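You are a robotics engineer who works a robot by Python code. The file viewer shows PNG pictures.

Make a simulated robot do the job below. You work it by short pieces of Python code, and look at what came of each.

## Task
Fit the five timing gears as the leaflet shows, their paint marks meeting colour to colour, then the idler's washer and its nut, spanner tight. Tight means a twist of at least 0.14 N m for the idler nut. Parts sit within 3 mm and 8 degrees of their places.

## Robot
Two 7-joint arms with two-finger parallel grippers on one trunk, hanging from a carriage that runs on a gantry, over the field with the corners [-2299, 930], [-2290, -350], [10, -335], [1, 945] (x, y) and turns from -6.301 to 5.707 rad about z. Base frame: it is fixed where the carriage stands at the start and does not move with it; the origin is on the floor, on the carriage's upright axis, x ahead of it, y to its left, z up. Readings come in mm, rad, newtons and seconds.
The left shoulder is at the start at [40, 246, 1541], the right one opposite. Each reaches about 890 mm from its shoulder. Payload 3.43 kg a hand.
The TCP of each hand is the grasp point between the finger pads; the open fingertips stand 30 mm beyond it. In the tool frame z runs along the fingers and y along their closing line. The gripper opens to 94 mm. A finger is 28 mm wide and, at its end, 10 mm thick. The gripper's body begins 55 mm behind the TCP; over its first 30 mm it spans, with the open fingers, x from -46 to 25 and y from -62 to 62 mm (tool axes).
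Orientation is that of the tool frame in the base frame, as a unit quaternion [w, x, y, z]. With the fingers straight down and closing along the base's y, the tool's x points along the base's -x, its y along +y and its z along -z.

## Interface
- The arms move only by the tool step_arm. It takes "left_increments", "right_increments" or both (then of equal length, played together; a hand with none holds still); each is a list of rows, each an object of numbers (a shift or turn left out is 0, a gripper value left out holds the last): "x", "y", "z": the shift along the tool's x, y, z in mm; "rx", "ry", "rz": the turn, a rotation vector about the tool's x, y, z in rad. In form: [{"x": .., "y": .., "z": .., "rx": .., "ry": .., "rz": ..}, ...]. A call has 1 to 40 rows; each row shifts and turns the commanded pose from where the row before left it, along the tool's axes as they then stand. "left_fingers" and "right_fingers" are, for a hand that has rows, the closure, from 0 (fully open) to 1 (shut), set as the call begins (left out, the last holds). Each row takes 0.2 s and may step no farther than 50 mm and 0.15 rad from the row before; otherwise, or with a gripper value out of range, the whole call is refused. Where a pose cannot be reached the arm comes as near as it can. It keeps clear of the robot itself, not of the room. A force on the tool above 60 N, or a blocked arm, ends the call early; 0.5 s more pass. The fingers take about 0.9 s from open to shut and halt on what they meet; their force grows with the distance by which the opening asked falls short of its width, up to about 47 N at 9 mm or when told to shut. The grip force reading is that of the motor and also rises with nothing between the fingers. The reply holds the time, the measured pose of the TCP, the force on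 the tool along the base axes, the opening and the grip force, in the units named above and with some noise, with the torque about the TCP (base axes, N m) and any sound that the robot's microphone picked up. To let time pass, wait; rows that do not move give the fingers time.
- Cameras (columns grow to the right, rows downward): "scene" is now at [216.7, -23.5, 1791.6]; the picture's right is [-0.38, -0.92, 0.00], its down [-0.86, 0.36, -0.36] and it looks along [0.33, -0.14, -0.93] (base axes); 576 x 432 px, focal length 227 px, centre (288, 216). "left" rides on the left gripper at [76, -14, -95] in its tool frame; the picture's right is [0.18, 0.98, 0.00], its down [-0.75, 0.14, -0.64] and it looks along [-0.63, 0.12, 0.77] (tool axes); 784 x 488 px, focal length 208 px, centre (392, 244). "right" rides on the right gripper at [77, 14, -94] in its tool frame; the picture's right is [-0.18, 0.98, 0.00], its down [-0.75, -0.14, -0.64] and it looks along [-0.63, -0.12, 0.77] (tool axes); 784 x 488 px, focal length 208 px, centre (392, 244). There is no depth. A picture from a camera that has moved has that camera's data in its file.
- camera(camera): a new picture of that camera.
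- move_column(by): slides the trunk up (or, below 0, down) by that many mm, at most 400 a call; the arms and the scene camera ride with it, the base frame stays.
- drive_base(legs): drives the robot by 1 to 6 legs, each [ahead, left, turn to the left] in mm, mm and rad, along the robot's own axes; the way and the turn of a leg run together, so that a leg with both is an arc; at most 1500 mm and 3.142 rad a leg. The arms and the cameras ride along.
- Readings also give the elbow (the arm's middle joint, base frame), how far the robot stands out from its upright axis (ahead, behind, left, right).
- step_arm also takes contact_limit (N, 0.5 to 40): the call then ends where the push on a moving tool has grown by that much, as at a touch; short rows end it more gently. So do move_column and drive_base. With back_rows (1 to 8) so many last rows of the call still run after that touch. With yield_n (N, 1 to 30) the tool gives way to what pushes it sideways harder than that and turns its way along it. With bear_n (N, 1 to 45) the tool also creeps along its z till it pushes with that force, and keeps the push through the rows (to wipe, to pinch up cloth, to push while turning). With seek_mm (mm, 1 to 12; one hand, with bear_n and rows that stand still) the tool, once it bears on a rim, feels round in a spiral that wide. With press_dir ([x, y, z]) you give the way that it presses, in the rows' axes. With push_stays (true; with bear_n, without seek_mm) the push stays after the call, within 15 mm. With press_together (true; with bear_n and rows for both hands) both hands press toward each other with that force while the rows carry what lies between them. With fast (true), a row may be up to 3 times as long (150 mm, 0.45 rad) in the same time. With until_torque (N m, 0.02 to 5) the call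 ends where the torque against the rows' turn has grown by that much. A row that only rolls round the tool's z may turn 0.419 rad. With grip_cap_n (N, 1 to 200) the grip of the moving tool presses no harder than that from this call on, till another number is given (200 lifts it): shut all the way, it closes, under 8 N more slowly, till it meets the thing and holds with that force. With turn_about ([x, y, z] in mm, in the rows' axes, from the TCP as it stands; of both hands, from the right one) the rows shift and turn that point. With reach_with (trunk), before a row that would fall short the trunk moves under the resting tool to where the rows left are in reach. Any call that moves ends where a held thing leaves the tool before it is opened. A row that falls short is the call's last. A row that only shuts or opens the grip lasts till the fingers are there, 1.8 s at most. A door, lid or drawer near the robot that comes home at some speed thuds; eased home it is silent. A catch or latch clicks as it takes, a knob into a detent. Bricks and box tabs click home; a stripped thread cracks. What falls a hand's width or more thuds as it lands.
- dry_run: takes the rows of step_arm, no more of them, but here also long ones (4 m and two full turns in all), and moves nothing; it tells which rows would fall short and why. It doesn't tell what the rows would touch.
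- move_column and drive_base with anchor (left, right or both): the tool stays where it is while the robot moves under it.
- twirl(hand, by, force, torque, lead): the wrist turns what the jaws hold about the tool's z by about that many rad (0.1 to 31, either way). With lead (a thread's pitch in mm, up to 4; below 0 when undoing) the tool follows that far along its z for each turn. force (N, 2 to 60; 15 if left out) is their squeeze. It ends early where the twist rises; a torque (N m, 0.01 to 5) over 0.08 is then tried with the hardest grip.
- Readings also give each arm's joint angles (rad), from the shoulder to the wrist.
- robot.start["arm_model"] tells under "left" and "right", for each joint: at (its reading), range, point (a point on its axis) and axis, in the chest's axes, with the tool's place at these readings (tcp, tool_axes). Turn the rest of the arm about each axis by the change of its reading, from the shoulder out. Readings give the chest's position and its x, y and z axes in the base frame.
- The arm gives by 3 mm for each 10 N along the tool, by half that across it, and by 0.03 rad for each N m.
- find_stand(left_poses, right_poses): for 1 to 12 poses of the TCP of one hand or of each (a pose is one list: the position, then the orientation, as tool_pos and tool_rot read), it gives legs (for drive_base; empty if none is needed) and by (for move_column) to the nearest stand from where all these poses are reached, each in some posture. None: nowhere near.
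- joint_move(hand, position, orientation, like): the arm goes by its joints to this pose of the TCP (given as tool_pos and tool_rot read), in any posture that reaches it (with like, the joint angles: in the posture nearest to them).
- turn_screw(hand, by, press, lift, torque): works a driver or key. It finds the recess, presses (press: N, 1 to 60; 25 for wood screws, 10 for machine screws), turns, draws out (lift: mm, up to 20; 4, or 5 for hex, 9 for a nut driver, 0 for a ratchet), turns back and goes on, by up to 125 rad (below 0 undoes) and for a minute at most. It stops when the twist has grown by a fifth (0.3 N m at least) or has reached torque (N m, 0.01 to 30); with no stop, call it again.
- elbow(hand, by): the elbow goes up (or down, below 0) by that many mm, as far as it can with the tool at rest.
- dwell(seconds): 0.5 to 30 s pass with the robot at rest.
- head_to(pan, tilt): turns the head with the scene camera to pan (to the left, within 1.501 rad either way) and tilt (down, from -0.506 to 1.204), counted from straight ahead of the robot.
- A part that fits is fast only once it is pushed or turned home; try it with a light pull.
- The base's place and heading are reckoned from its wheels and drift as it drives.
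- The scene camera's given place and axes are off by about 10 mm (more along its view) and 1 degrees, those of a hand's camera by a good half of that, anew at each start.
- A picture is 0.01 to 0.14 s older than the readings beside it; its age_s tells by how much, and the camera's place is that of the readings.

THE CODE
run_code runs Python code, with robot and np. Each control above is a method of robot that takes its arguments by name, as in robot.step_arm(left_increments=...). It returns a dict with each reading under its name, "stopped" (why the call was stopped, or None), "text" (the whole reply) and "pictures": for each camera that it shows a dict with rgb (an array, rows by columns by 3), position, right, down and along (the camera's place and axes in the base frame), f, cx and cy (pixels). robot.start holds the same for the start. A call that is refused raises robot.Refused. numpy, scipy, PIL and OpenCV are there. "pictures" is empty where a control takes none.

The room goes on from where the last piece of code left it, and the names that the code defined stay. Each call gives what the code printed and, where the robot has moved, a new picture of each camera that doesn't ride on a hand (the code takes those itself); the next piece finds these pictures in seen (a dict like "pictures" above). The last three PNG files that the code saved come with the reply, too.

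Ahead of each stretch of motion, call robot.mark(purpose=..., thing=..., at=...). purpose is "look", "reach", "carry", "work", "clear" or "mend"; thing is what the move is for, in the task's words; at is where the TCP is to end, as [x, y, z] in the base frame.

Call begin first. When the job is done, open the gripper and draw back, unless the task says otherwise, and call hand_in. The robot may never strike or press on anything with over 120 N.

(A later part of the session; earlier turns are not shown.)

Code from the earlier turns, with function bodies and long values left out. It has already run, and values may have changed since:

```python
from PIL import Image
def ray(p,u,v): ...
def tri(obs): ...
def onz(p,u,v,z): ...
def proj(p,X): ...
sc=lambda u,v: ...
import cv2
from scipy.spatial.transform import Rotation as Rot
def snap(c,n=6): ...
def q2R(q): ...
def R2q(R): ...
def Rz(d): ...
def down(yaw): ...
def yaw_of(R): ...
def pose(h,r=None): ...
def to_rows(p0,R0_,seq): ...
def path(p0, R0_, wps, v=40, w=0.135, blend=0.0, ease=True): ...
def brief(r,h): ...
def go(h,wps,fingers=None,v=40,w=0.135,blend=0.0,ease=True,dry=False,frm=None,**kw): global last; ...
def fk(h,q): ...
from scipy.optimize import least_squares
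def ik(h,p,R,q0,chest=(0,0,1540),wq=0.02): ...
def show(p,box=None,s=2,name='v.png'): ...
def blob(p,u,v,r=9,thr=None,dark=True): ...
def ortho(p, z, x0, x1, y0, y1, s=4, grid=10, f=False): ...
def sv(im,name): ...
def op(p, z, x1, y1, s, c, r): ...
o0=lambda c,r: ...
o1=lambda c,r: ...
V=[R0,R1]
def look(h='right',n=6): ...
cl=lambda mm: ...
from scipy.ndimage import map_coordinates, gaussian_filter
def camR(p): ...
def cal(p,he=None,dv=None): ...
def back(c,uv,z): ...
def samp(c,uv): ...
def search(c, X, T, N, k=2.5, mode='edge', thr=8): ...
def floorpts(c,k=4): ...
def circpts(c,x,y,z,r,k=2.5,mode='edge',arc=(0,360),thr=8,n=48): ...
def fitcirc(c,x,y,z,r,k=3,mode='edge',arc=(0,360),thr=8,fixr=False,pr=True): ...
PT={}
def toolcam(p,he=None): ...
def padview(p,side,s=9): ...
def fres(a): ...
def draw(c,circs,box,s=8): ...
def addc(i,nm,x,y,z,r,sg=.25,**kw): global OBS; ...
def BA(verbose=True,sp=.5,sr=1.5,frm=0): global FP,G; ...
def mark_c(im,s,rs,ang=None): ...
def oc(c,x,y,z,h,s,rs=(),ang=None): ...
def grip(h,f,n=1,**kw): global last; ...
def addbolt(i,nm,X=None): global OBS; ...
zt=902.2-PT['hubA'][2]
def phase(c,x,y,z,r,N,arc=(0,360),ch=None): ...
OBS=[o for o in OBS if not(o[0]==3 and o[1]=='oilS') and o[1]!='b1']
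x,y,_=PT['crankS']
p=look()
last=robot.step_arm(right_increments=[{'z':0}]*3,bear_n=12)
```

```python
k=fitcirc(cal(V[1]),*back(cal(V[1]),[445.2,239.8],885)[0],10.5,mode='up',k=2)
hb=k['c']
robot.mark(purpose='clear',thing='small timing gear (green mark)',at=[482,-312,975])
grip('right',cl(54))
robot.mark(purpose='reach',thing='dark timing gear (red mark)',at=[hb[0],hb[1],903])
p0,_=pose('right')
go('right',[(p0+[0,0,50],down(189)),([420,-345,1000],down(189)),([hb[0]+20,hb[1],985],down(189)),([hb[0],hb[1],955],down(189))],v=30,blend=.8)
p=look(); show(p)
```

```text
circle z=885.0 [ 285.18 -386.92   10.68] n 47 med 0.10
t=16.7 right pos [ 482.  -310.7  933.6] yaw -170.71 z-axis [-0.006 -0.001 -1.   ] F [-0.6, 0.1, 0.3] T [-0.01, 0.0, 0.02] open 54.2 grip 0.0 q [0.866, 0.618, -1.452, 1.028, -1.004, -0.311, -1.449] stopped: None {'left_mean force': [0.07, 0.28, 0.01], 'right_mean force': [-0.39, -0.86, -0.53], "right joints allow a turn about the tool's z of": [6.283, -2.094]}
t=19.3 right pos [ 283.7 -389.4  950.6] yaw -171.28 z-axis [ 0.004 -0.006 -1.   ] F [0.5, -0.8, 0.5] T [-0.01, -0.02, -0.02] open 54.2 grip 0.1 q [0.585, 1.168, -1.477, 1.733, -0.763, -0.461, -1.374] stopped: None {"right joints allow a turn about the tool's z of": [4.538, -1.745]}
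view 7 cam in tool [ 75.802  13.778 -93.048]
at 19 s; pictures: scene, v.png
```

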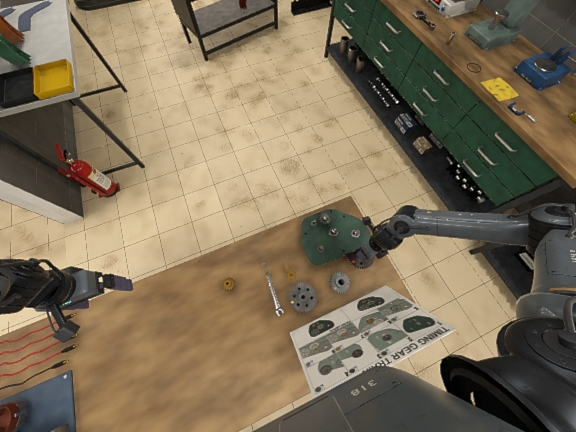

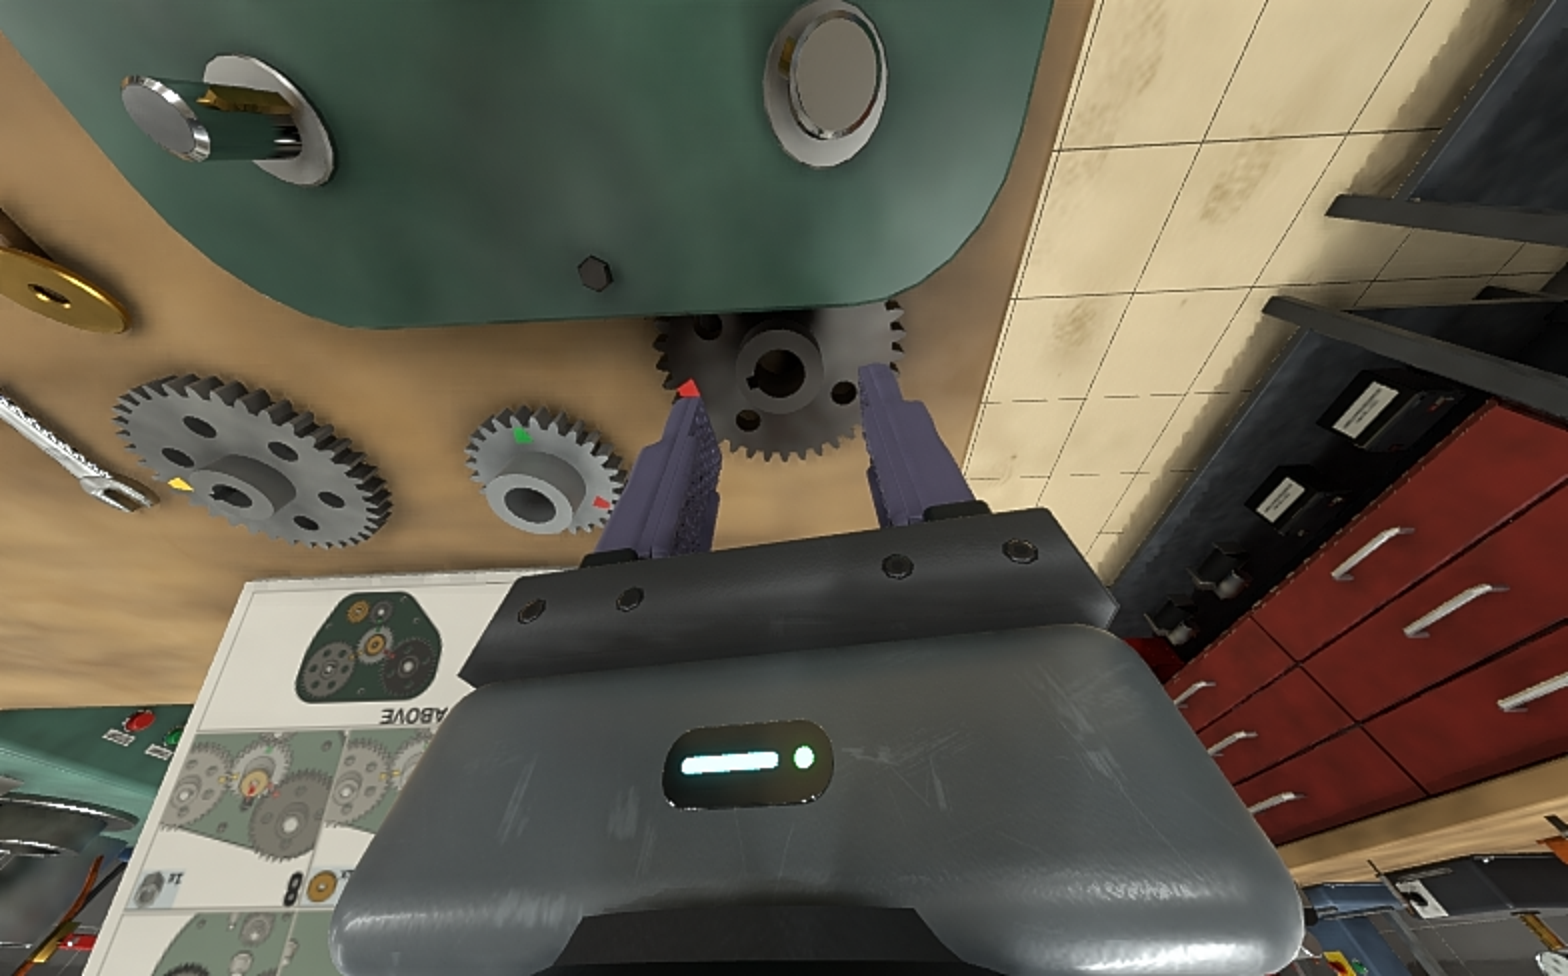

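```python
V[7]['fl']=floorpts(cal(V[7]),2)
c=cal(V[7])
addc(7,'camS',*back(c,[412.5,43],887.8)[0],17,k=3,mode='dn'); addc(0,'camS',*back(cal(V[0]),[407,61.5],887.8)[0],17,k=2,mode='dn')
addc(7,'pumpS',*PT['pumpS'],14.5,k=3,mode='dn',arc=(150,400),sg=.4)
addc(7,'pumpT',*PT['pumpS'][:2],917,6.4,k=2,sg=.6)
addc(7,'hubB',*back(c,[390.2,187],885.2)[0],10.5,mode='up',k=2); addc(1,'hubB',*hb,10.6,mode='up',k=2)
addc(7,'hubC',*back(c,[116,248],885.2)[0],8,mode='up',k=2); addc(7,'hubD',*back(c,[265,252.5],885.2)[0],13,mode='up',k=2)
PT['b4']=back(c,[297.5,137],887.5)[0]; addbolt(7,'b4'); addbolt(1,'b4')
BA(sp=.7,frm=5)
c=cal(V[7])
x,y,z=PT['hubB']
a=oc(c,x,y,z-14.3,70,5,[60,63],[105])
ang=lambda a,b:np.degrees(np.arctan2(PT[b][1]-PT[a][1],PT[b][0]-PT[a][0]))
dist=lambda a,b:np.hypot(*(PT[a]-PT[b])[:2])
for n in ('crankS','camS','pumpS'): print(n,ang(n,'idlerS'),dist(n,'idlerS'))
b=oc(c,*PT['camS'][:2],911,17.5,20,[10,13],[ang('camS','idlerS')])
sv(np.hstack([a,b]),'a.png')
sv(np.hstack([oc(c,*PT['pumpS'][:2],z,17.5,14,[7.7,10.5],[ang('pumpS','idlerS')]) for z in (888,908,911)]),'b.png')
Image.fromarray(c['rgb']).crop((40,285,260,488)).rotate(180).resize((1320,1218),Image.LANCZOS).save('v.png')
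```

```text
7 camS circle z=887.8 [ 372.45 -404.94   17.48] n 38 med 0.12
0 camS circle z=887.8 [ 372.44 -404.41   17.36] n 47 med 0.10
7 pumpS circle z=887.8 [ 371.48 -239.13   14.91] n 45 med 0.21
7 pumpT circle z=917.0 [ 371.3  -238.81    6.45] n 46 med 0.30
7 hubB circle z=885.2 [ 284.68 -387.43   10.95] n 45 med 0.09
1 hubB circle z=885.0 [ 285.17 -386.92   10.68] n 47 med 0.08
7 hubC circle z=885.2 [228.83 -94.89   7.96] n 46 med 0.09
7 hubD circle z=885.2 [ 214.94 -248.7    12.92] n 48 med 0.10
7 b4 [ 326.97 -322.15  887.5 ] 108
1 b4 [ 327.39 -322.36  887.5 ] 92
HE [-0.98 -0.11 -8.89 -2.55  4.9   4.9  -0.02] sd [0.37 0.19 1.11 0.57 0.59 1.6  0.06] G [ 326.99 -112.7   276.47    7.08] FP [ 13.708 -13.21   30.204   0.611]
5 dv [-0.04  0.42  0.33  1.47 -0.97 -0.69] floor 135 0.06 {'b3': [0.06, -0.04], 'oilS': [-0.02, -0.06], 'oilT': [-0.09, 0.34]}
6 dv [-0.69 -0.98  0.64 -1.    0.28  0.93] floor 108 0.05 {'oilS': [0.3, 0.37], 'oilT': [-0.04, -0.13], 'b3': [0.01, 0.02]}
7 dv [ 0.35  0.26 -0.85 -0.63  0.07 -0.09] floor 103 0.05 {'camS': [-0.06, 0.04], 'pumpS': [0.24, -0.01], 'pumpT': [-0.13, -0.47], 'hubB': [-0.05, 0.03], 'b4': [0.03, -0.03]}
{'b2': [505.24, -355.89, 886.82], 'b3': [460.55, -396.25, 887.56], 'b4': [327.2, -322.22, 887.32], 'camS': [372.59, -404.54, 887.36], 'crankS': [480.84, -313.12, 887.35], 'hubA': [474.33, -115.64, 885.14], 'hubB': [284.79, -387.19, 884.3], 'idlerS': [415.61, -321.29, 887.35], 'oilS': [483.38, -262.09, 887.29], 'oilT': [483.31, -262.1, 917.01], 'pumpS': [371.38, -239.51, 887.42], 'pumpT': [371.34, -239.54, 916.87]}
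crankS -172.86343040379333 65.73841835838091
camS 62.67026415702742 93.71849957914179
pumpS -61.58884062520715 92.97184030298534
at 19 s; pictures: a.png, b.png, v.png
```

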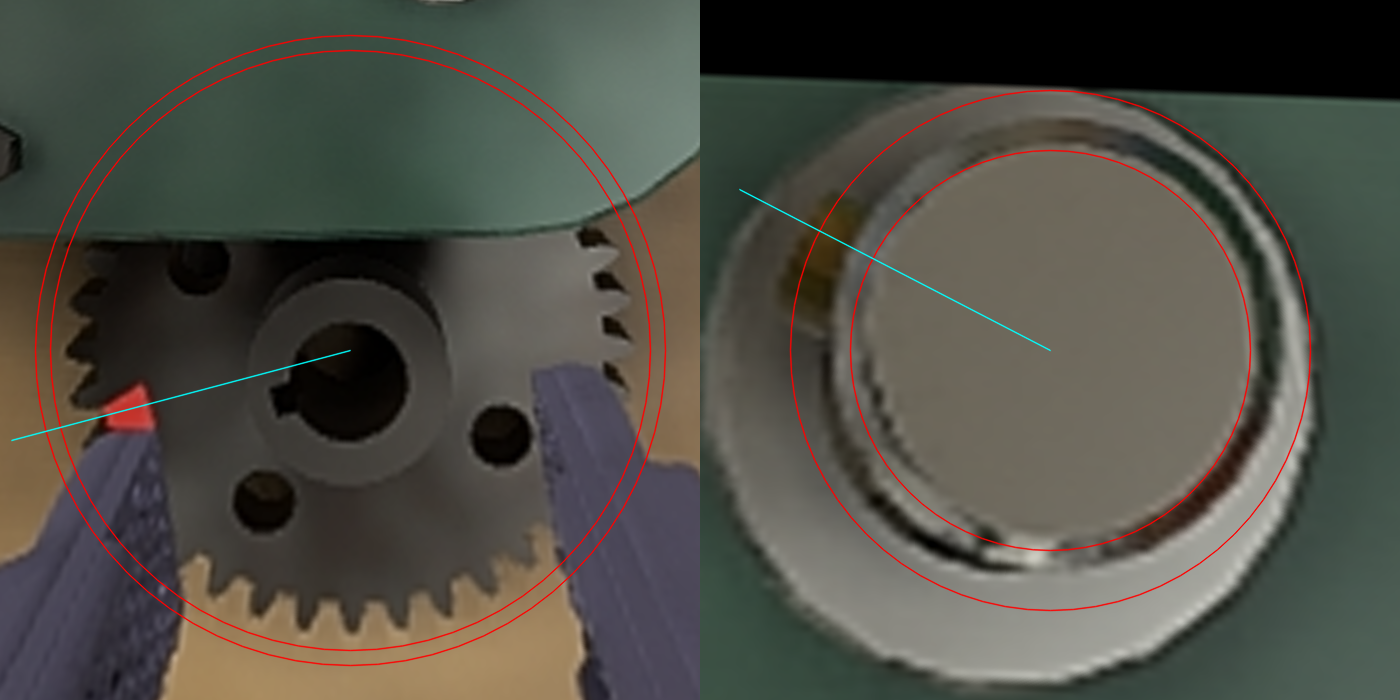

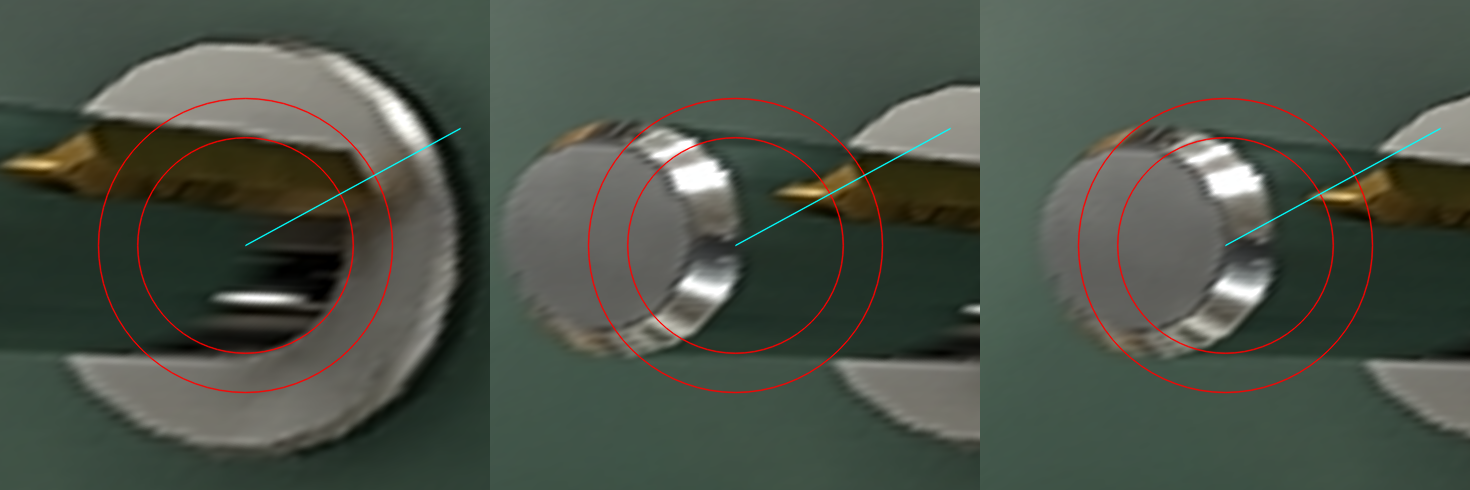

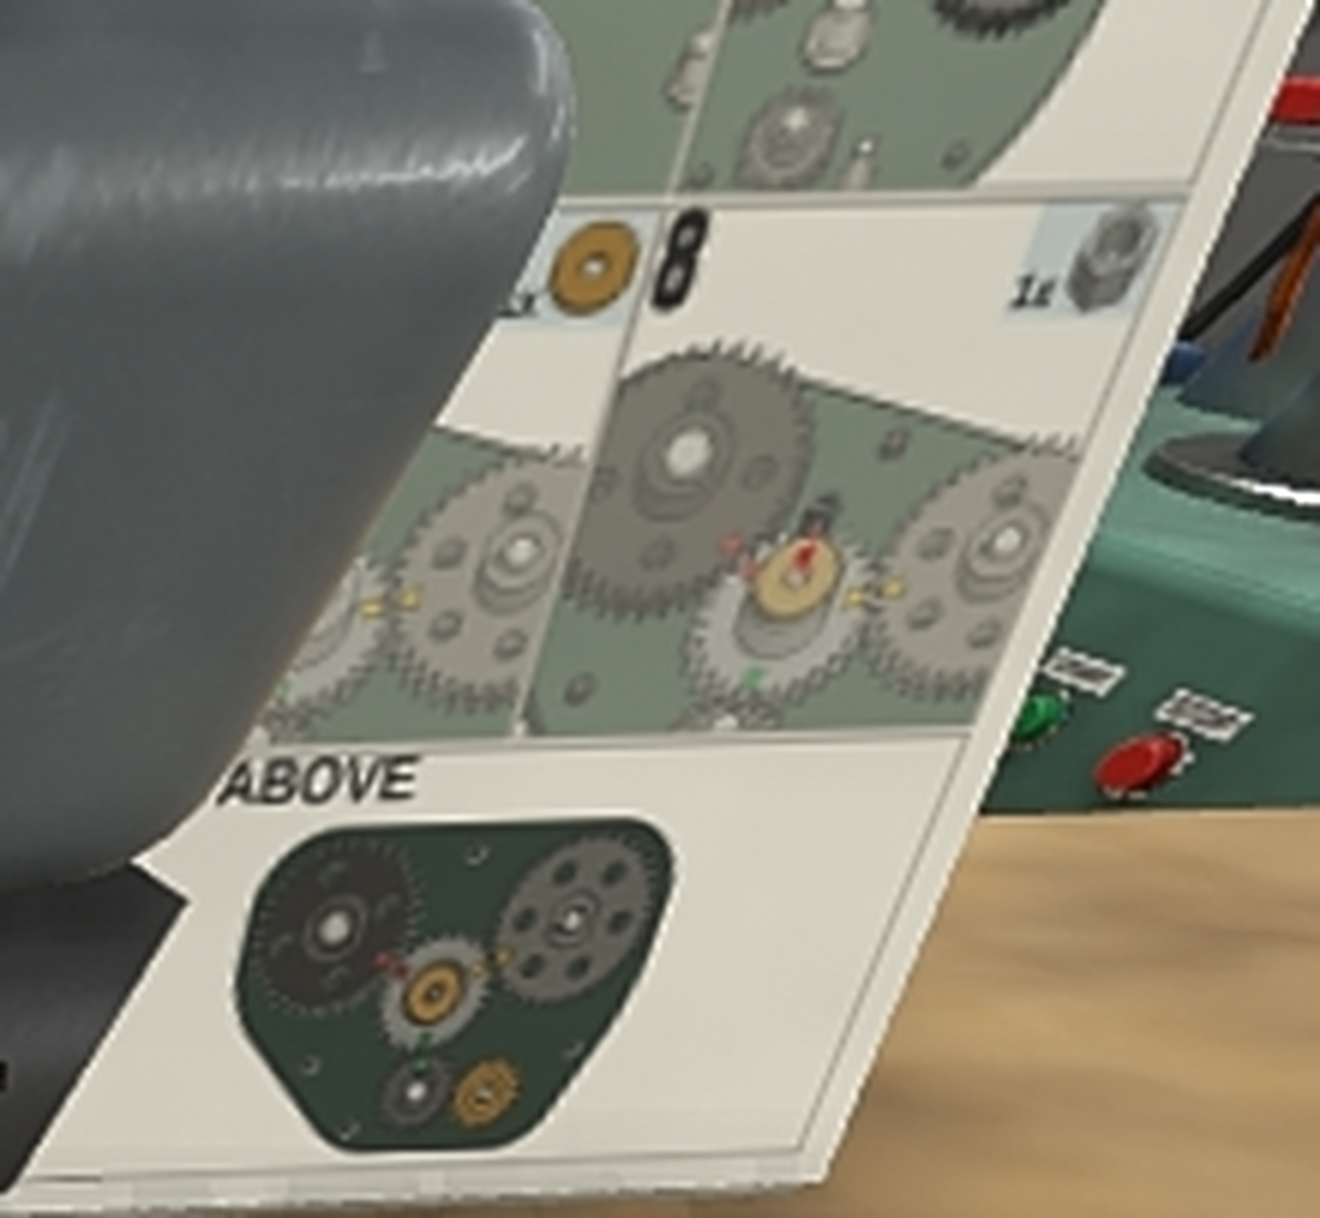

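```python
x,y,z=PT['hubB']
print('phase',phase(c,x,y,z-14,53.5,36,(145,225),[-1,0,1.]))
robot.mark(purpose='reach',thing='dark timing gear (red mark)',at=[x,y,902])
go('right',[([x,y,902],down(184))],v=14,frm=cal(V[7])['tool'])
if not last['stopped'] and abs(last['right_force'][2])<4:
    grip('right',1.0)
p=look(); show(p,(260,100,540,300),5)
fitcirc(toolcam(p),0,0,p['pose'][0][2]-884.8,10.9,mode='up')
```

```text
phase 0.5223720441204285
t=20.7 right pos [ 286.9 -387.9  901.9] yaw -175.76 z-axis [-0.     0.006 -1.   ] F [-0.6, -0.1, 5.4] T [-0.18, -0.06, -0.04] open 53.9 grip 0.0 q [0.534, 1.063, -1.484, 1.564, -0.681, -0.422, -1.375] stopped: None {"right joints allow a turn about the tool's z of": [6.283, -1.745]}
view 8 cam in tool [ 75.228  12.937 -93.963]
circle z=17.1 [-0.95  0.11 10.88] n 45 med 0.10
at 21 s; pictures: scene, v.png
```

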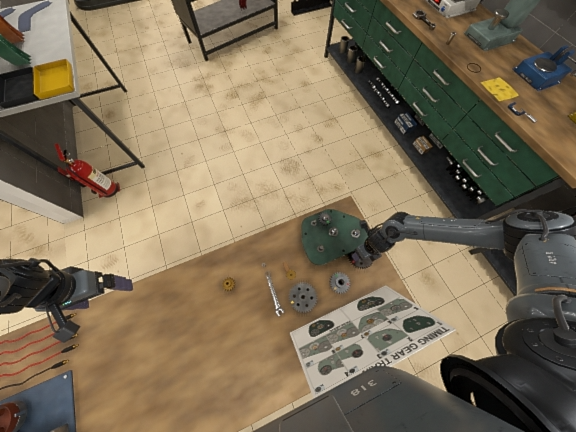

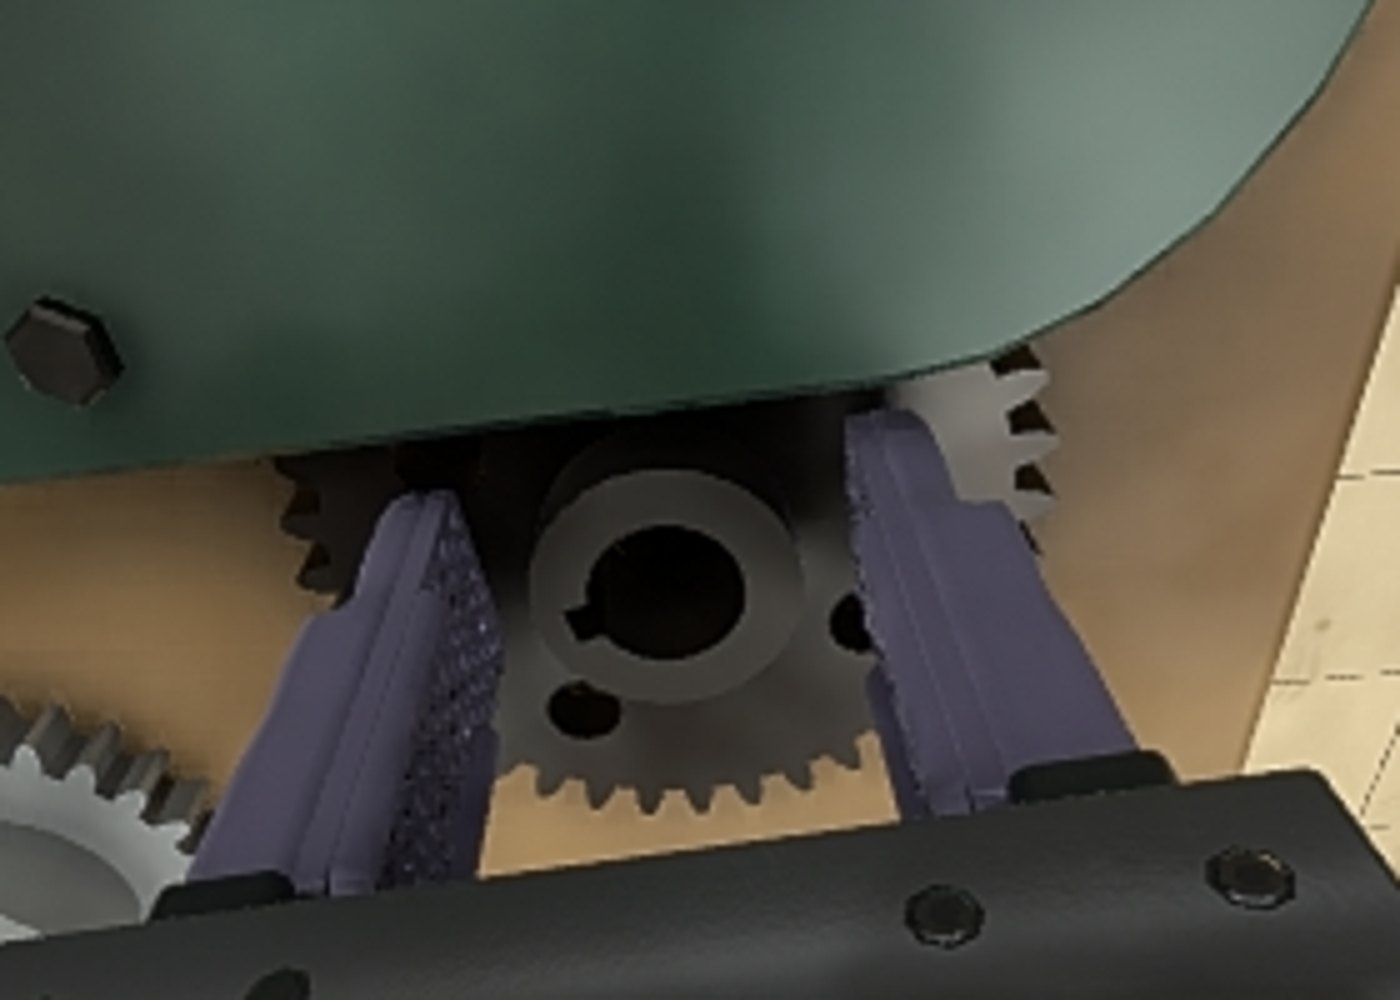

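```python
last=robot.step_arm(right_increments=[{'z':-2.6,'x':-0.8},{'z':0},{'z':0},{'z':0}],right_fingers=1.0); brief(last,'right')
p=look(); fitcirc(toolcam(p),0,0,p['pose'][0][2]-884.8,10.9,mode='up')
p0,R_=pose('right')
robot.mark(purpose='carry',thing='dark timing gear (red mark)',at=[372.6,-404.5,932])
if last['right_grip_force']>30:
    go('right',[(p0+[-44,0,0],R_)],v=8,contact_limit=18)
p=look(); show(p,(160,0,620,300),3.5)
```

```text
t=22.1 right pos [ 284.5 -387.5  902. ] yaw -175.76 z-axis [-0.     0.002 -1.   ] F [-0.6, 0.9, -0.6] T [0.01, -0.06, 0.0] open 37.6 grip 46.6 q [0.534, 1.068, -1.484, 1.571, -0.681, -0.426, -1.372] stopped: None {'left_mean force': [0.32, 0.21, 0.22], 'right_mean force': [-0.36, 0.33, -0.16], "right joints allow a turn about the tool's z of": [6.283, -1.745]}
view 9 cam in tool [ 76.943  14.341 -95.223]
circle z=17.2 [ 0.68  0.1  10.77] n 45 med 0.09
t=24.4 right pos [ 239.8 -385.8  903.7] yaw -175.76 z-axis [ 0.002  0.002 -1.   ] F [0.5, 0.6, -1.9] T [-0.21, -0.06, 0.03] open 37.2 grip 44.5 q [0.464, 1.131, -1.51, 1.67, -0.59, -0.473, -1.379] stopped: None {"right joints allow a turn about the tool's z of": [6.283, -1.745]}
view 10 cam in tool [ 78.205  14.731 -93.567]
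at 24 s; pictures: scene, v.png
```

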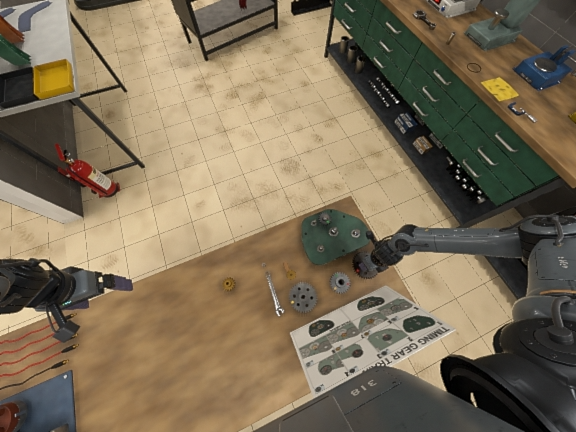

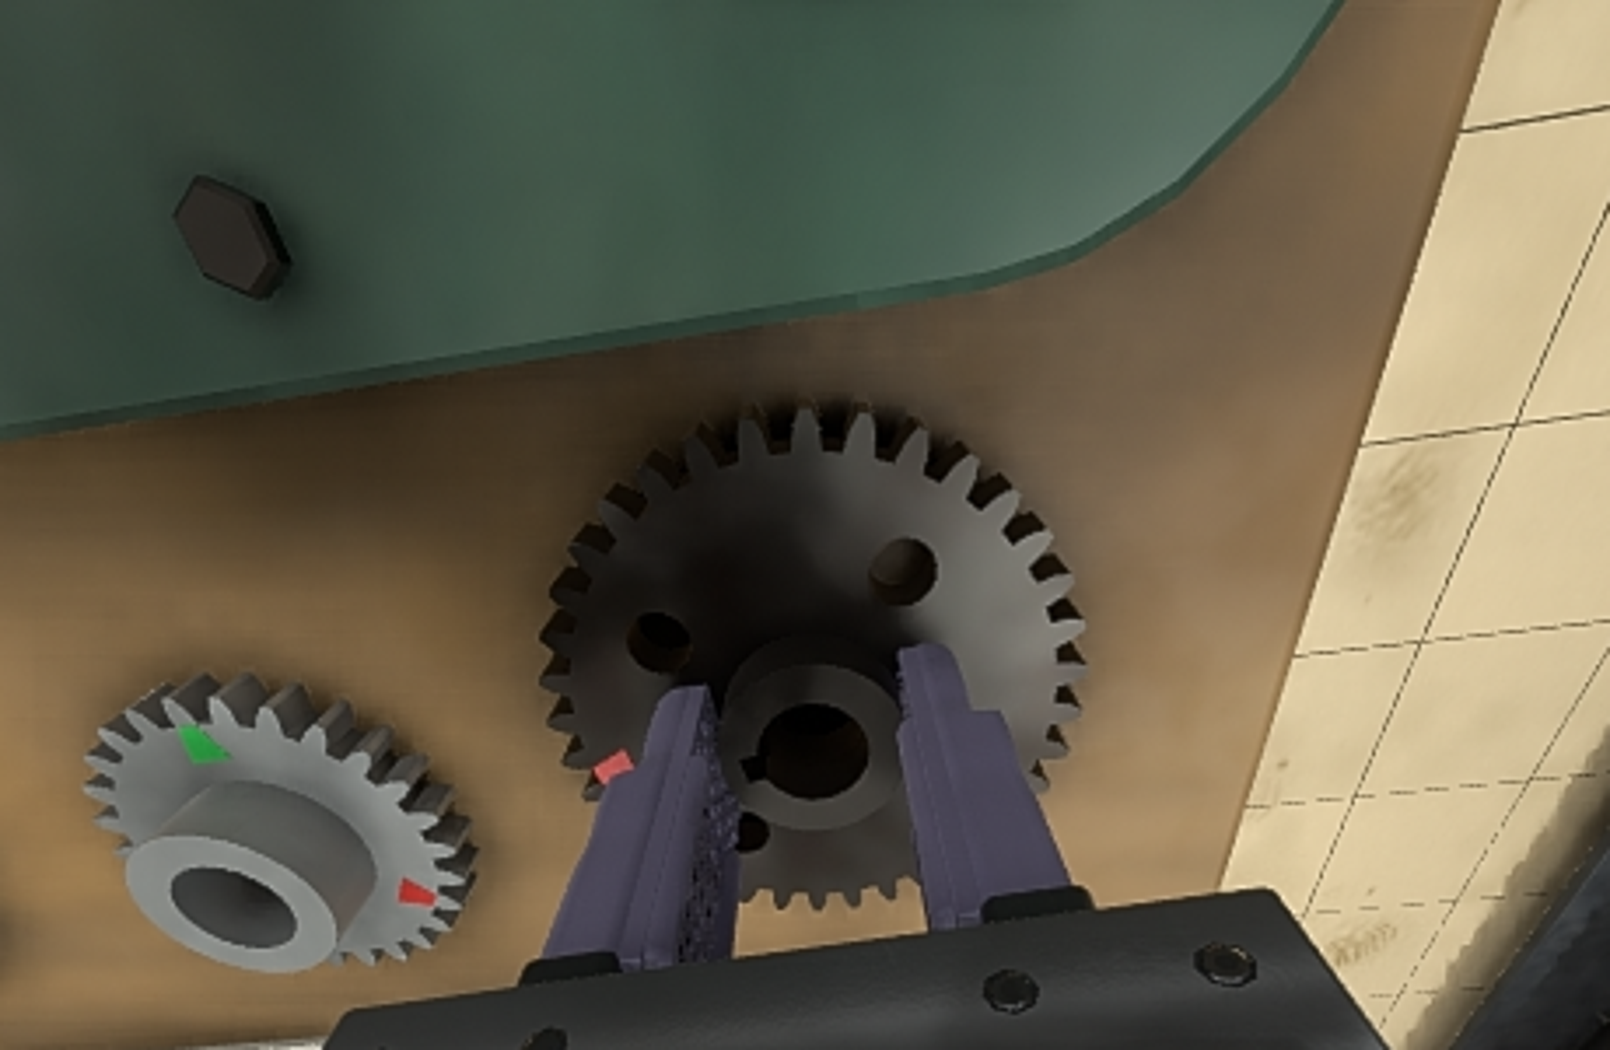

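```python
p0,_=pose('right'); x,y,_=PT['camS']
go('right',[(p0+[0,0,70],down(180)),([290,-393,988],down(165)),([x-12,y,985],down(150)),([x-.5,y+.3,970],down(146.7))],v=26,blend=.7)
p=look(); show(p,(160,0,620,300),3.5)
def gearfit(c,x,y,z,N,arcs,sign=None):
    return [round(phase(c,x,y,z,1.5*N-.5,N,a,sign),2) for a in arcs]
for i in (9,10,11):
    t=toolcam(V[i]); k=fitcirc(t,0,0,17.2,10.9,mode='up'); print(gearfit(t,*k['c'][:2],31.2,36,[(-70,-20),(-25,25),(20,70)]))
```

```text
t=26.9 right pos [ 373.5 -405.2  969.8] yaw 146.65 z-axis [-0.003  0.003 -1.   ] F [-0.1, 0.1, -8.6] T [0.0, 0.02, 0.01] open 37.1 grip 45.2 q [0.674, 1.061, -1.328, 1.522, -0.967, -0.36, -0.698] stopped: None {"right joints allow a turn about the tool's z of": [6.283, -2.443]}
view 11 cam in tool [ 74.48   16.952 -94.742]
circle z=17.2 [ 0.68  0.1  10.77] n 45 med 0.09
[np.float64(-1.3), np.float64(-0.07), np.float64(1.56)]
circle z=17.2 [ 2.11  0.1  10.78] n 45 med 0.09
[np.float64(-2.38), np.float64(-0.41), np.float64(-0.18)]
circle z=17.2 [ 2.15  0.05 10.82] n 36 med 0.08
[np.float64(-1.97), np.float64(-4.03), np.float64(1.05)]
at 27 s; pictures: scene, v.png
```

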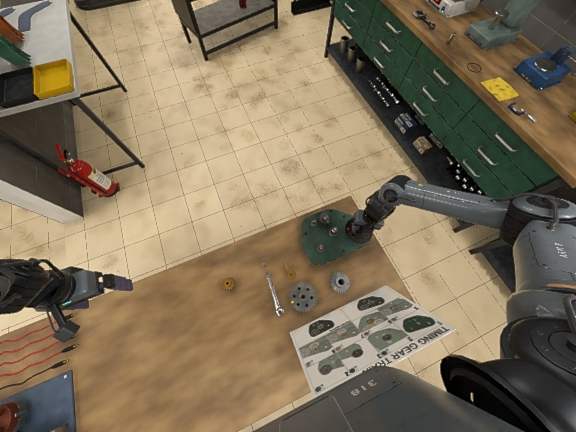

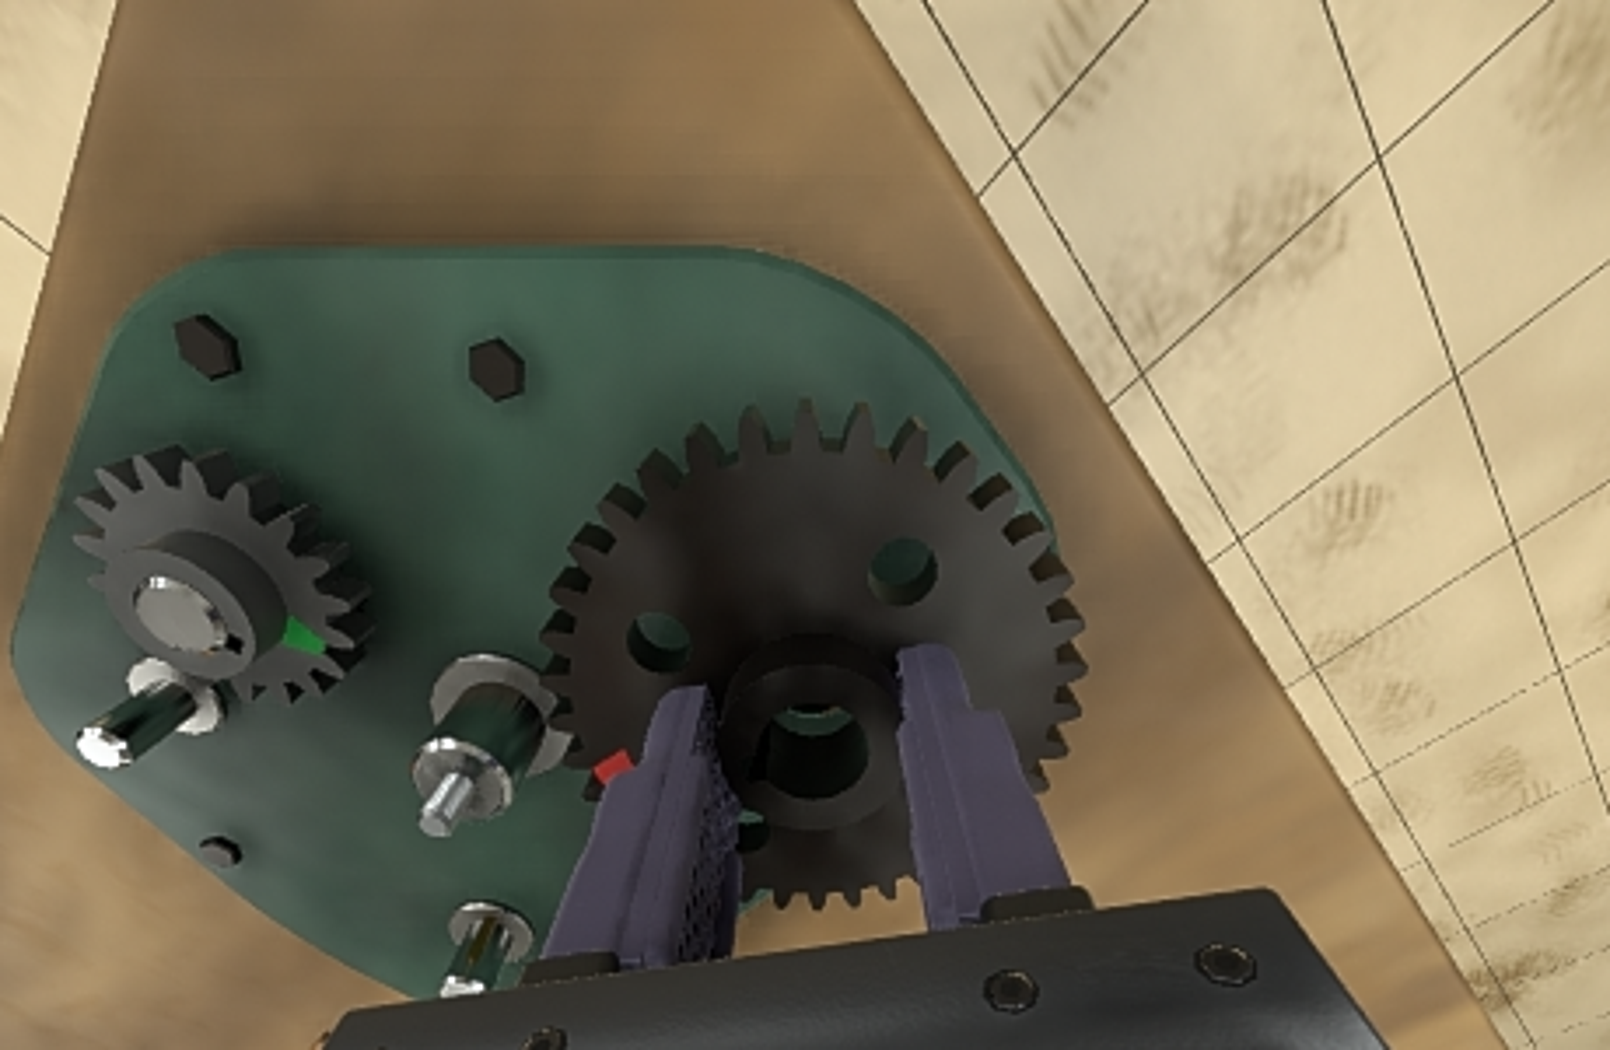

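```python
def gear_outline(N,bl=.35):
    # teeth centred at k*360/N; returns pts, tangents, normals (2D)
    m=3.; rp=m*N/2; rb=rp*np.cos(np.radians(20)); inv=lambda a:np.tan(a)-a
    half=lambda r:(np.pi*m/2-bl*2)/(2*rp)+inv(np.radians(20))-inv(np.arccos(min(1,rb/r)))
    rs=[rp-3.6,rp-2,rp-.5,rp+1,rp+2.5]; poly=[]
    for k in range(N):
        a=2*np.pi*k/N
        poly+=[(r*np.cos(a-half(r)),r*np.sin(a-half(r))) for r in rs]+[(r*np.cos(a+half(r)),r*np.sin(a+half(r))) for r in rs[::-1]]
    return np.array(poly)
def circ2(x,y,r,n=24): a=np.linspace(0,2*np.pi,n,endpoint=False); return np.c_[x+r*np.cos(a),y+r*np.sin(a)]
def segs(polys):
    X=[];T=[]
    for p,z in polys:
        q=np.roll(p,-1,0); t=q-p; t/=np.linalg.norm(t,axis=1)[:,None]
        X.append(np.c_[(p+q)/2,np.full(len(p),z)]); T.append(np.c_[t,np.zeros(len(p))])
    return np.vstack(X),np.vstack(T)
def fingermask(c):
    a=gaussian_filter(c['rgbf'],(.7,.7,0)); m=((a[...,2]-a[...,1])>6).astype(np.uint8)
    yy,xx=np.mgrid[:488,:784]; m[(yy>290-(xx-250)*.136-8)&(xx>225)&(xx<580)]=1
    return cv2.dilate(m,np.ones((5,5),np.uint8))>0
def fitpose(c,polys,t,R,free=(1,1,1,1,1,1),ks=(2,2,1.5,1,1,.8),thr=4,pr=True):
    X,T=segs(polys); fm=fingermask(c); t=np.array(t,float); free=np.array(free,bool)
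    for k in ks:
        W=X@R.T+t; uv=proj(c,W); tt=proj(c,W+.01*T@R.T)-uv; tt/=np.linalg.norm(tt,axis=1)[:,None]; n=np.c_[-tt[:,1],tt[:,0]]
        ok=(uv[:,0]>4)&(uv[:,0]<780)&(uv[:,1]>4)&(uv[:,1]<484); ii=np.clip(uv.astype(int),0,[783,487]); ok&=~fm[ii[:,1],ii[:,0]]
        s=np.arange(-k-.5,k+.501,.1); prf=samp(c,uv[:,None]+n[:,None]*s[None,:,None])
        r=np.linalg.norm(prf[:,10:]-prf[:,:-10],axis=-1)/1.73; i=r.argmax(1); ok&=(r.max(1)>thr)&(i>0)&(i<r.shape[1]-1)
        e=(uv+n*s[5:-5][i][:,None])[ok]; Xo=X[ok]; no=n[ok]
        def f(a):
            d=np.zeros(6); d[free]=a
            return ((proj(c,Xo@(Rot.from_rotvec(d[3:]*.01).as_matrix()@R).T+t+d[:3])-e)*no).sum(1)
        so=least_squares(f,np.zeros(free.sum()),loss='cauchy',f_scale=.3); d=np.zeros(6); d[free]=so.x
        t=t+d[:3]; R=Rot.from_rotvec(d[3:]*.01).as_matrix()@R
    if pr: print('pose',t.round(2),'axis',R[:,2].round(4),'ang %.2f'%np.degrees(np.arctan2(R[1,0],R[0,0])),'n',ok.sum(),'med %.2f'%np.median(abs(so.fun)))
    return t,R
def overlay(c,items,box,s=6):
    im=np.array(Image.fromarray((255*(c['rgbf']/255)**.6).astype(np.uint8)).crop(box).resize((int((box[2]-box[0])*s),int((box[3]-box[1])*s)),Image.BICUBIC))
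    for polys,t,R in items:
        for p,z in polys:
            uv=(proj(c,np.c_[p,np.full(len(p),z)]@R.T+t)-box[:2])*s-.5
            cv2.polylines(im,[(uv*16).astype(np.int32)],True,(255,0,0),1,cv2.LINE_AA,4)
    return im
rot2=lambda p,d:p@Rz(d)[:2,:2].T
# gear frame: origin on top face, z up, x to the mark (a gap)
MB=[(rot2(gear_outline(36),5),0),(circ2(0,0,10.9),14),(circ2(0,0,19),14)]+[(circ2(34.6*np.cos(a),34.6*np.sin(a),6.2),0) for a in np.radians([45,135,225,315])]
ims=[]
for i in (9,10,11):
    tc=toolcam(V[i]); tB,RB=fitpose(tc,MB,[.7,0,31.3] if i==9 else [1.4,0,32.3],down(184.24).T@Rz(105.5)); ims.append(overlay(tc,[(MB,tB,RB)],(305,105,480,270),4.6))
sv(np.hstack([ims[0],ims[2]]),'o.png')
V[11]['fl']=floorpts(cal(V[11]),2); addbolt(11,'b2'); addbolt(11,'b3'); addc(11,'idlerS',*PT['idlerS'],19.3,k=2,arc=(-110,60),sg=.4); addc(11,'pumpS',*PT['pumpS'],14.6,k=2,arc=(-170,40),sg=.4)
BA(sp=.7,frm=8)
```

```text
pose [-0.05 -0.05 32.42] axis [-0.004 -0.001 -1.   ] ang -101.19 n 189 med 0.11
pose [-0.17  0.01 34.48] axis [ 0.013 -0.011 -1.   ] ang -100.58 n 162 med 0.33
pose [-0.29 -0.39 34.04] axis [ 0.035  0.019 -0.999] ang -100.40 n 164 med 0.24
11 b3 [ 461.59 -396.27  887.56] 100
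11 idlerS circle z=887.3 [ 416.77 -322.25   19.13] n 44 med 0.29
11 pumpS circle z=887.4 [ 372.89 -240.79   14.43] n 48 med 0.10
HE [-1.05 -0.14 -8.8  -2.58  4.83  4.51 -0.04] sd [0.36 0.18 1.09 0.53 0.55 1.52 0.05] G [ 326.98 -112.72  276.43    7.6 ] FP [ 13.644 -13.274  30.249   0.605]
11 dv [-0.83 -0.11  0.89 -0.18  0.46 -0.67] floor 294 0.04 {'b3': [0.05, 0.02], 'idlerS': [-0.09, 0.21], 'pumpS': [0.08, 0.16]}
{'b2': [505.33, -355.83, 886.71], 'b3': [460.75, -396.14, 887.57], 'b4': [327.32, -322.25, 887.17], 'camS': [372.74, -404.55, 887.17], 'crankS': [480.93, -313.08, 887.16], 'hubA': [474.31, -115.63, 884.98], 'hubB': [284.94, -387.24, 884.14], 'idlerS': [415.73, -321.32, 887.14], 'oilS': [483.42, -262.06, 887.1], 'oilT': [483.35, -262.07, 916.83], 'pumpS': [371.47, -239.53, 887.25], 'pumpT': [371.43, -239.56, 916.71]}
at 27 s; pictures: o.png
```

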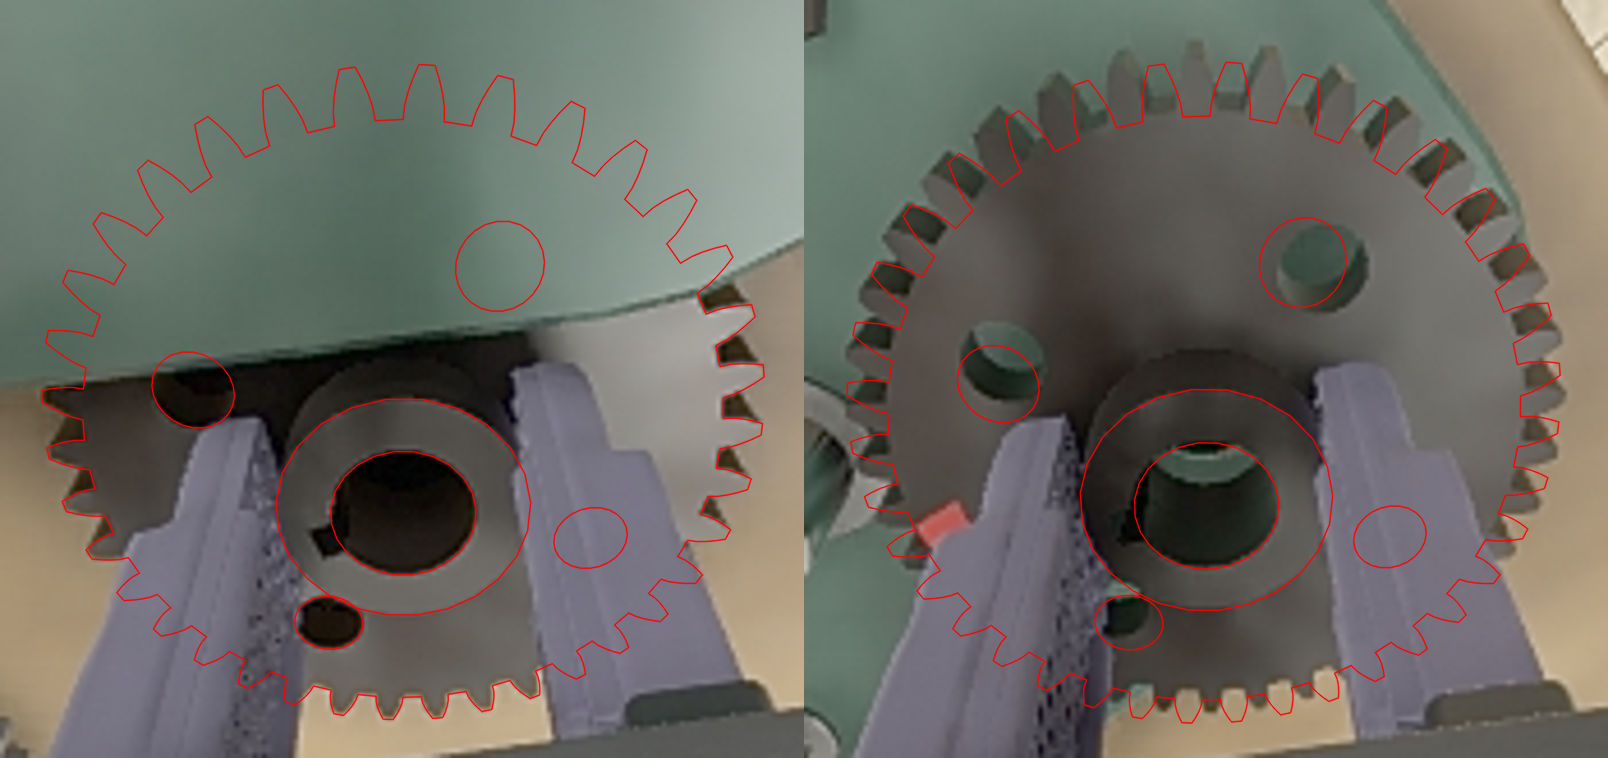

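```python
for i in (10,11):
    tc=toolcam(V[i]); tB,RB=fitpose(tc,MB,[1.4,0,32.3],down(184.24).T@Rz(101))
MA=[(rot2(gear_outline(18),10),0),(circ2(0,0,14.5),14)]
c=cal(V[11]); tA,RA=fitpose(c,MA,[*PT['crankS'][:2],899.5],Rz(190.4),free=(1,1,1,0,0,1))
sv(np.hstack([overlay(c,[(MA,tA,RA)],(160,105,330,270),4.6),overlay(tc,[(MB,tB,RB)],(305,105,480,270),4.6)]),'o.png')
print(c['tool'])
```

```text
pose [ 0.84 -0.06 33.14] axis [-0.001 -0.001 -1.   ] ang -95.46 n 354 med 0.10
pose [ 0.81 -0.07 33.24] axis [-0.003  0.001 -1.   ] ang -95.41 n 335 med 0.11
pose [ 480.59 -314.56  902.58] axis [0. 0. 1.] ang -169.74 n 175 med 0.19
(array([ 372.671, -405.309,  970.694]), array([[ 0.836, -0.549, -0.002],
       [-0.549, -0.836,  0.004],
       [-0.004, -0.002, -1.   ]]))
at 27 s; pictures: o.png
```

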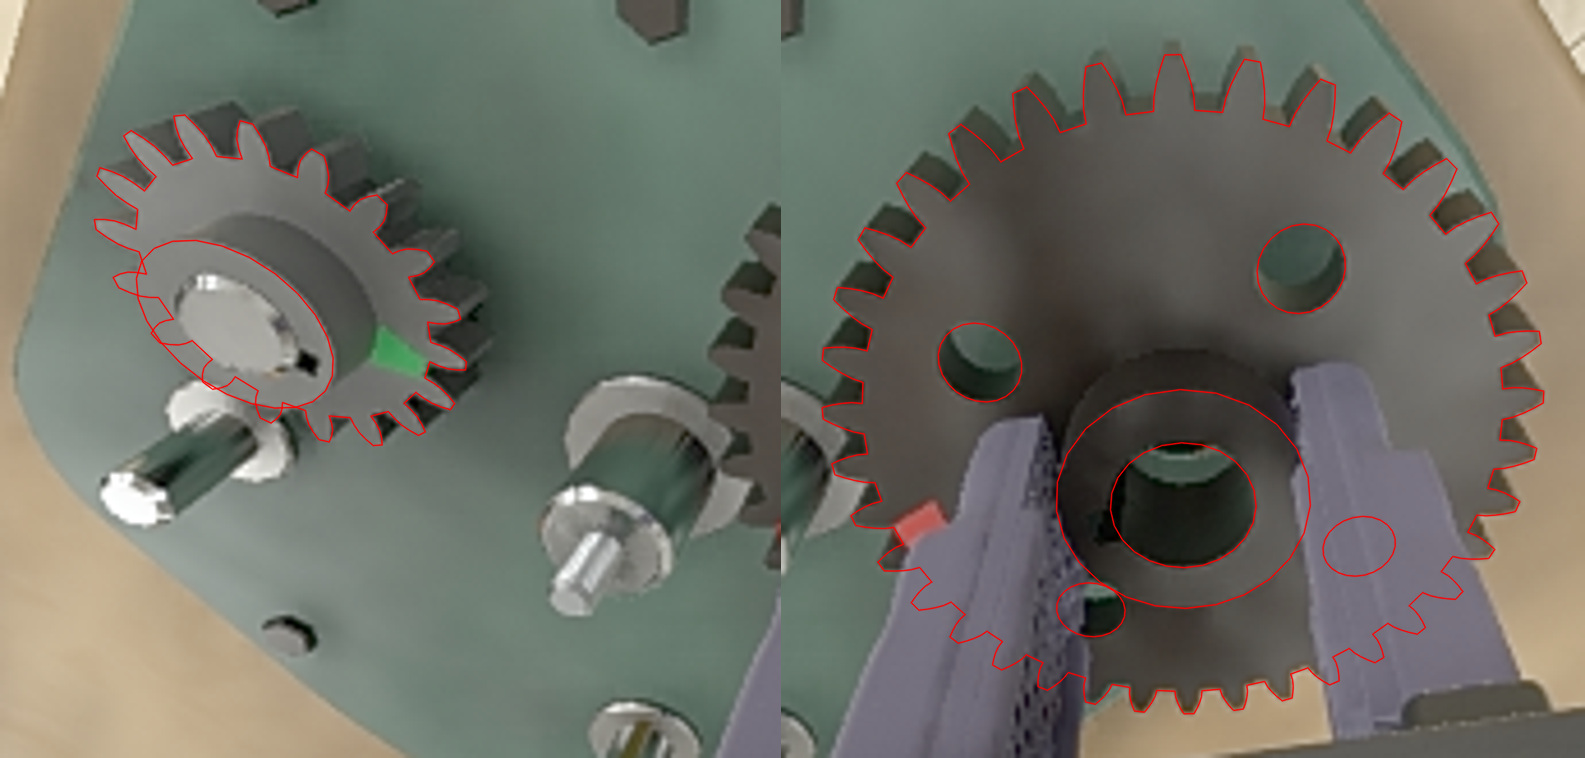

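```python
Rt=down(152.6); xy=PT['camS']-Rt@np.array([.8,-.07,0])
robot.mark(purpose='carry',thing='dark timing gear (red mark)',at=[xy[0],xy[1],933])
go('right',[([xy[0],xy[1],966],Rt),([xy[0],xy[1],928],Rt)],v=4,w=.06,frm=cal(V[11])['tool'],contact_limit=10)
p=look(); show(p,(160,0,620,300),3.5)
tB,RB=fitpose(toolcam(p),MB,tB,RB)
```

```text
t=29.0 right pos [ 371.  -404.3  952.8] yaw 152.57 z-axis [-0.002  0.001 -1.   ] F [-0.6, -0.1, -7.4] T [0.03, 0.02, -0.03] open 37.1 grip 44.8 q [0.667, 1.03, -1.354, 1.471, -0.925, -0.356, -0.826] stopped: stopped in row 8 (right hand): the force on the tool changed by as much as was asked; the commanded pose now lies on the row's line, as far along as the tool got {"right joints allow a turn about the tool's z of": [6.283, -2.618], 'stopped in row 8 (right hand)': "the force on the tool changed by as much as was asked; the commanded pose now lies on the row's line, as far along as the tool got"}
view 12 cam in tool [ 78.039  14.649 -95.145]
pose [ 0.8  -0.08 33.17] axis [ 0.002  0.    -1.   ] ang -95.27 n 334 med 0.10
at 29 s; pictures: scene, v.png
```

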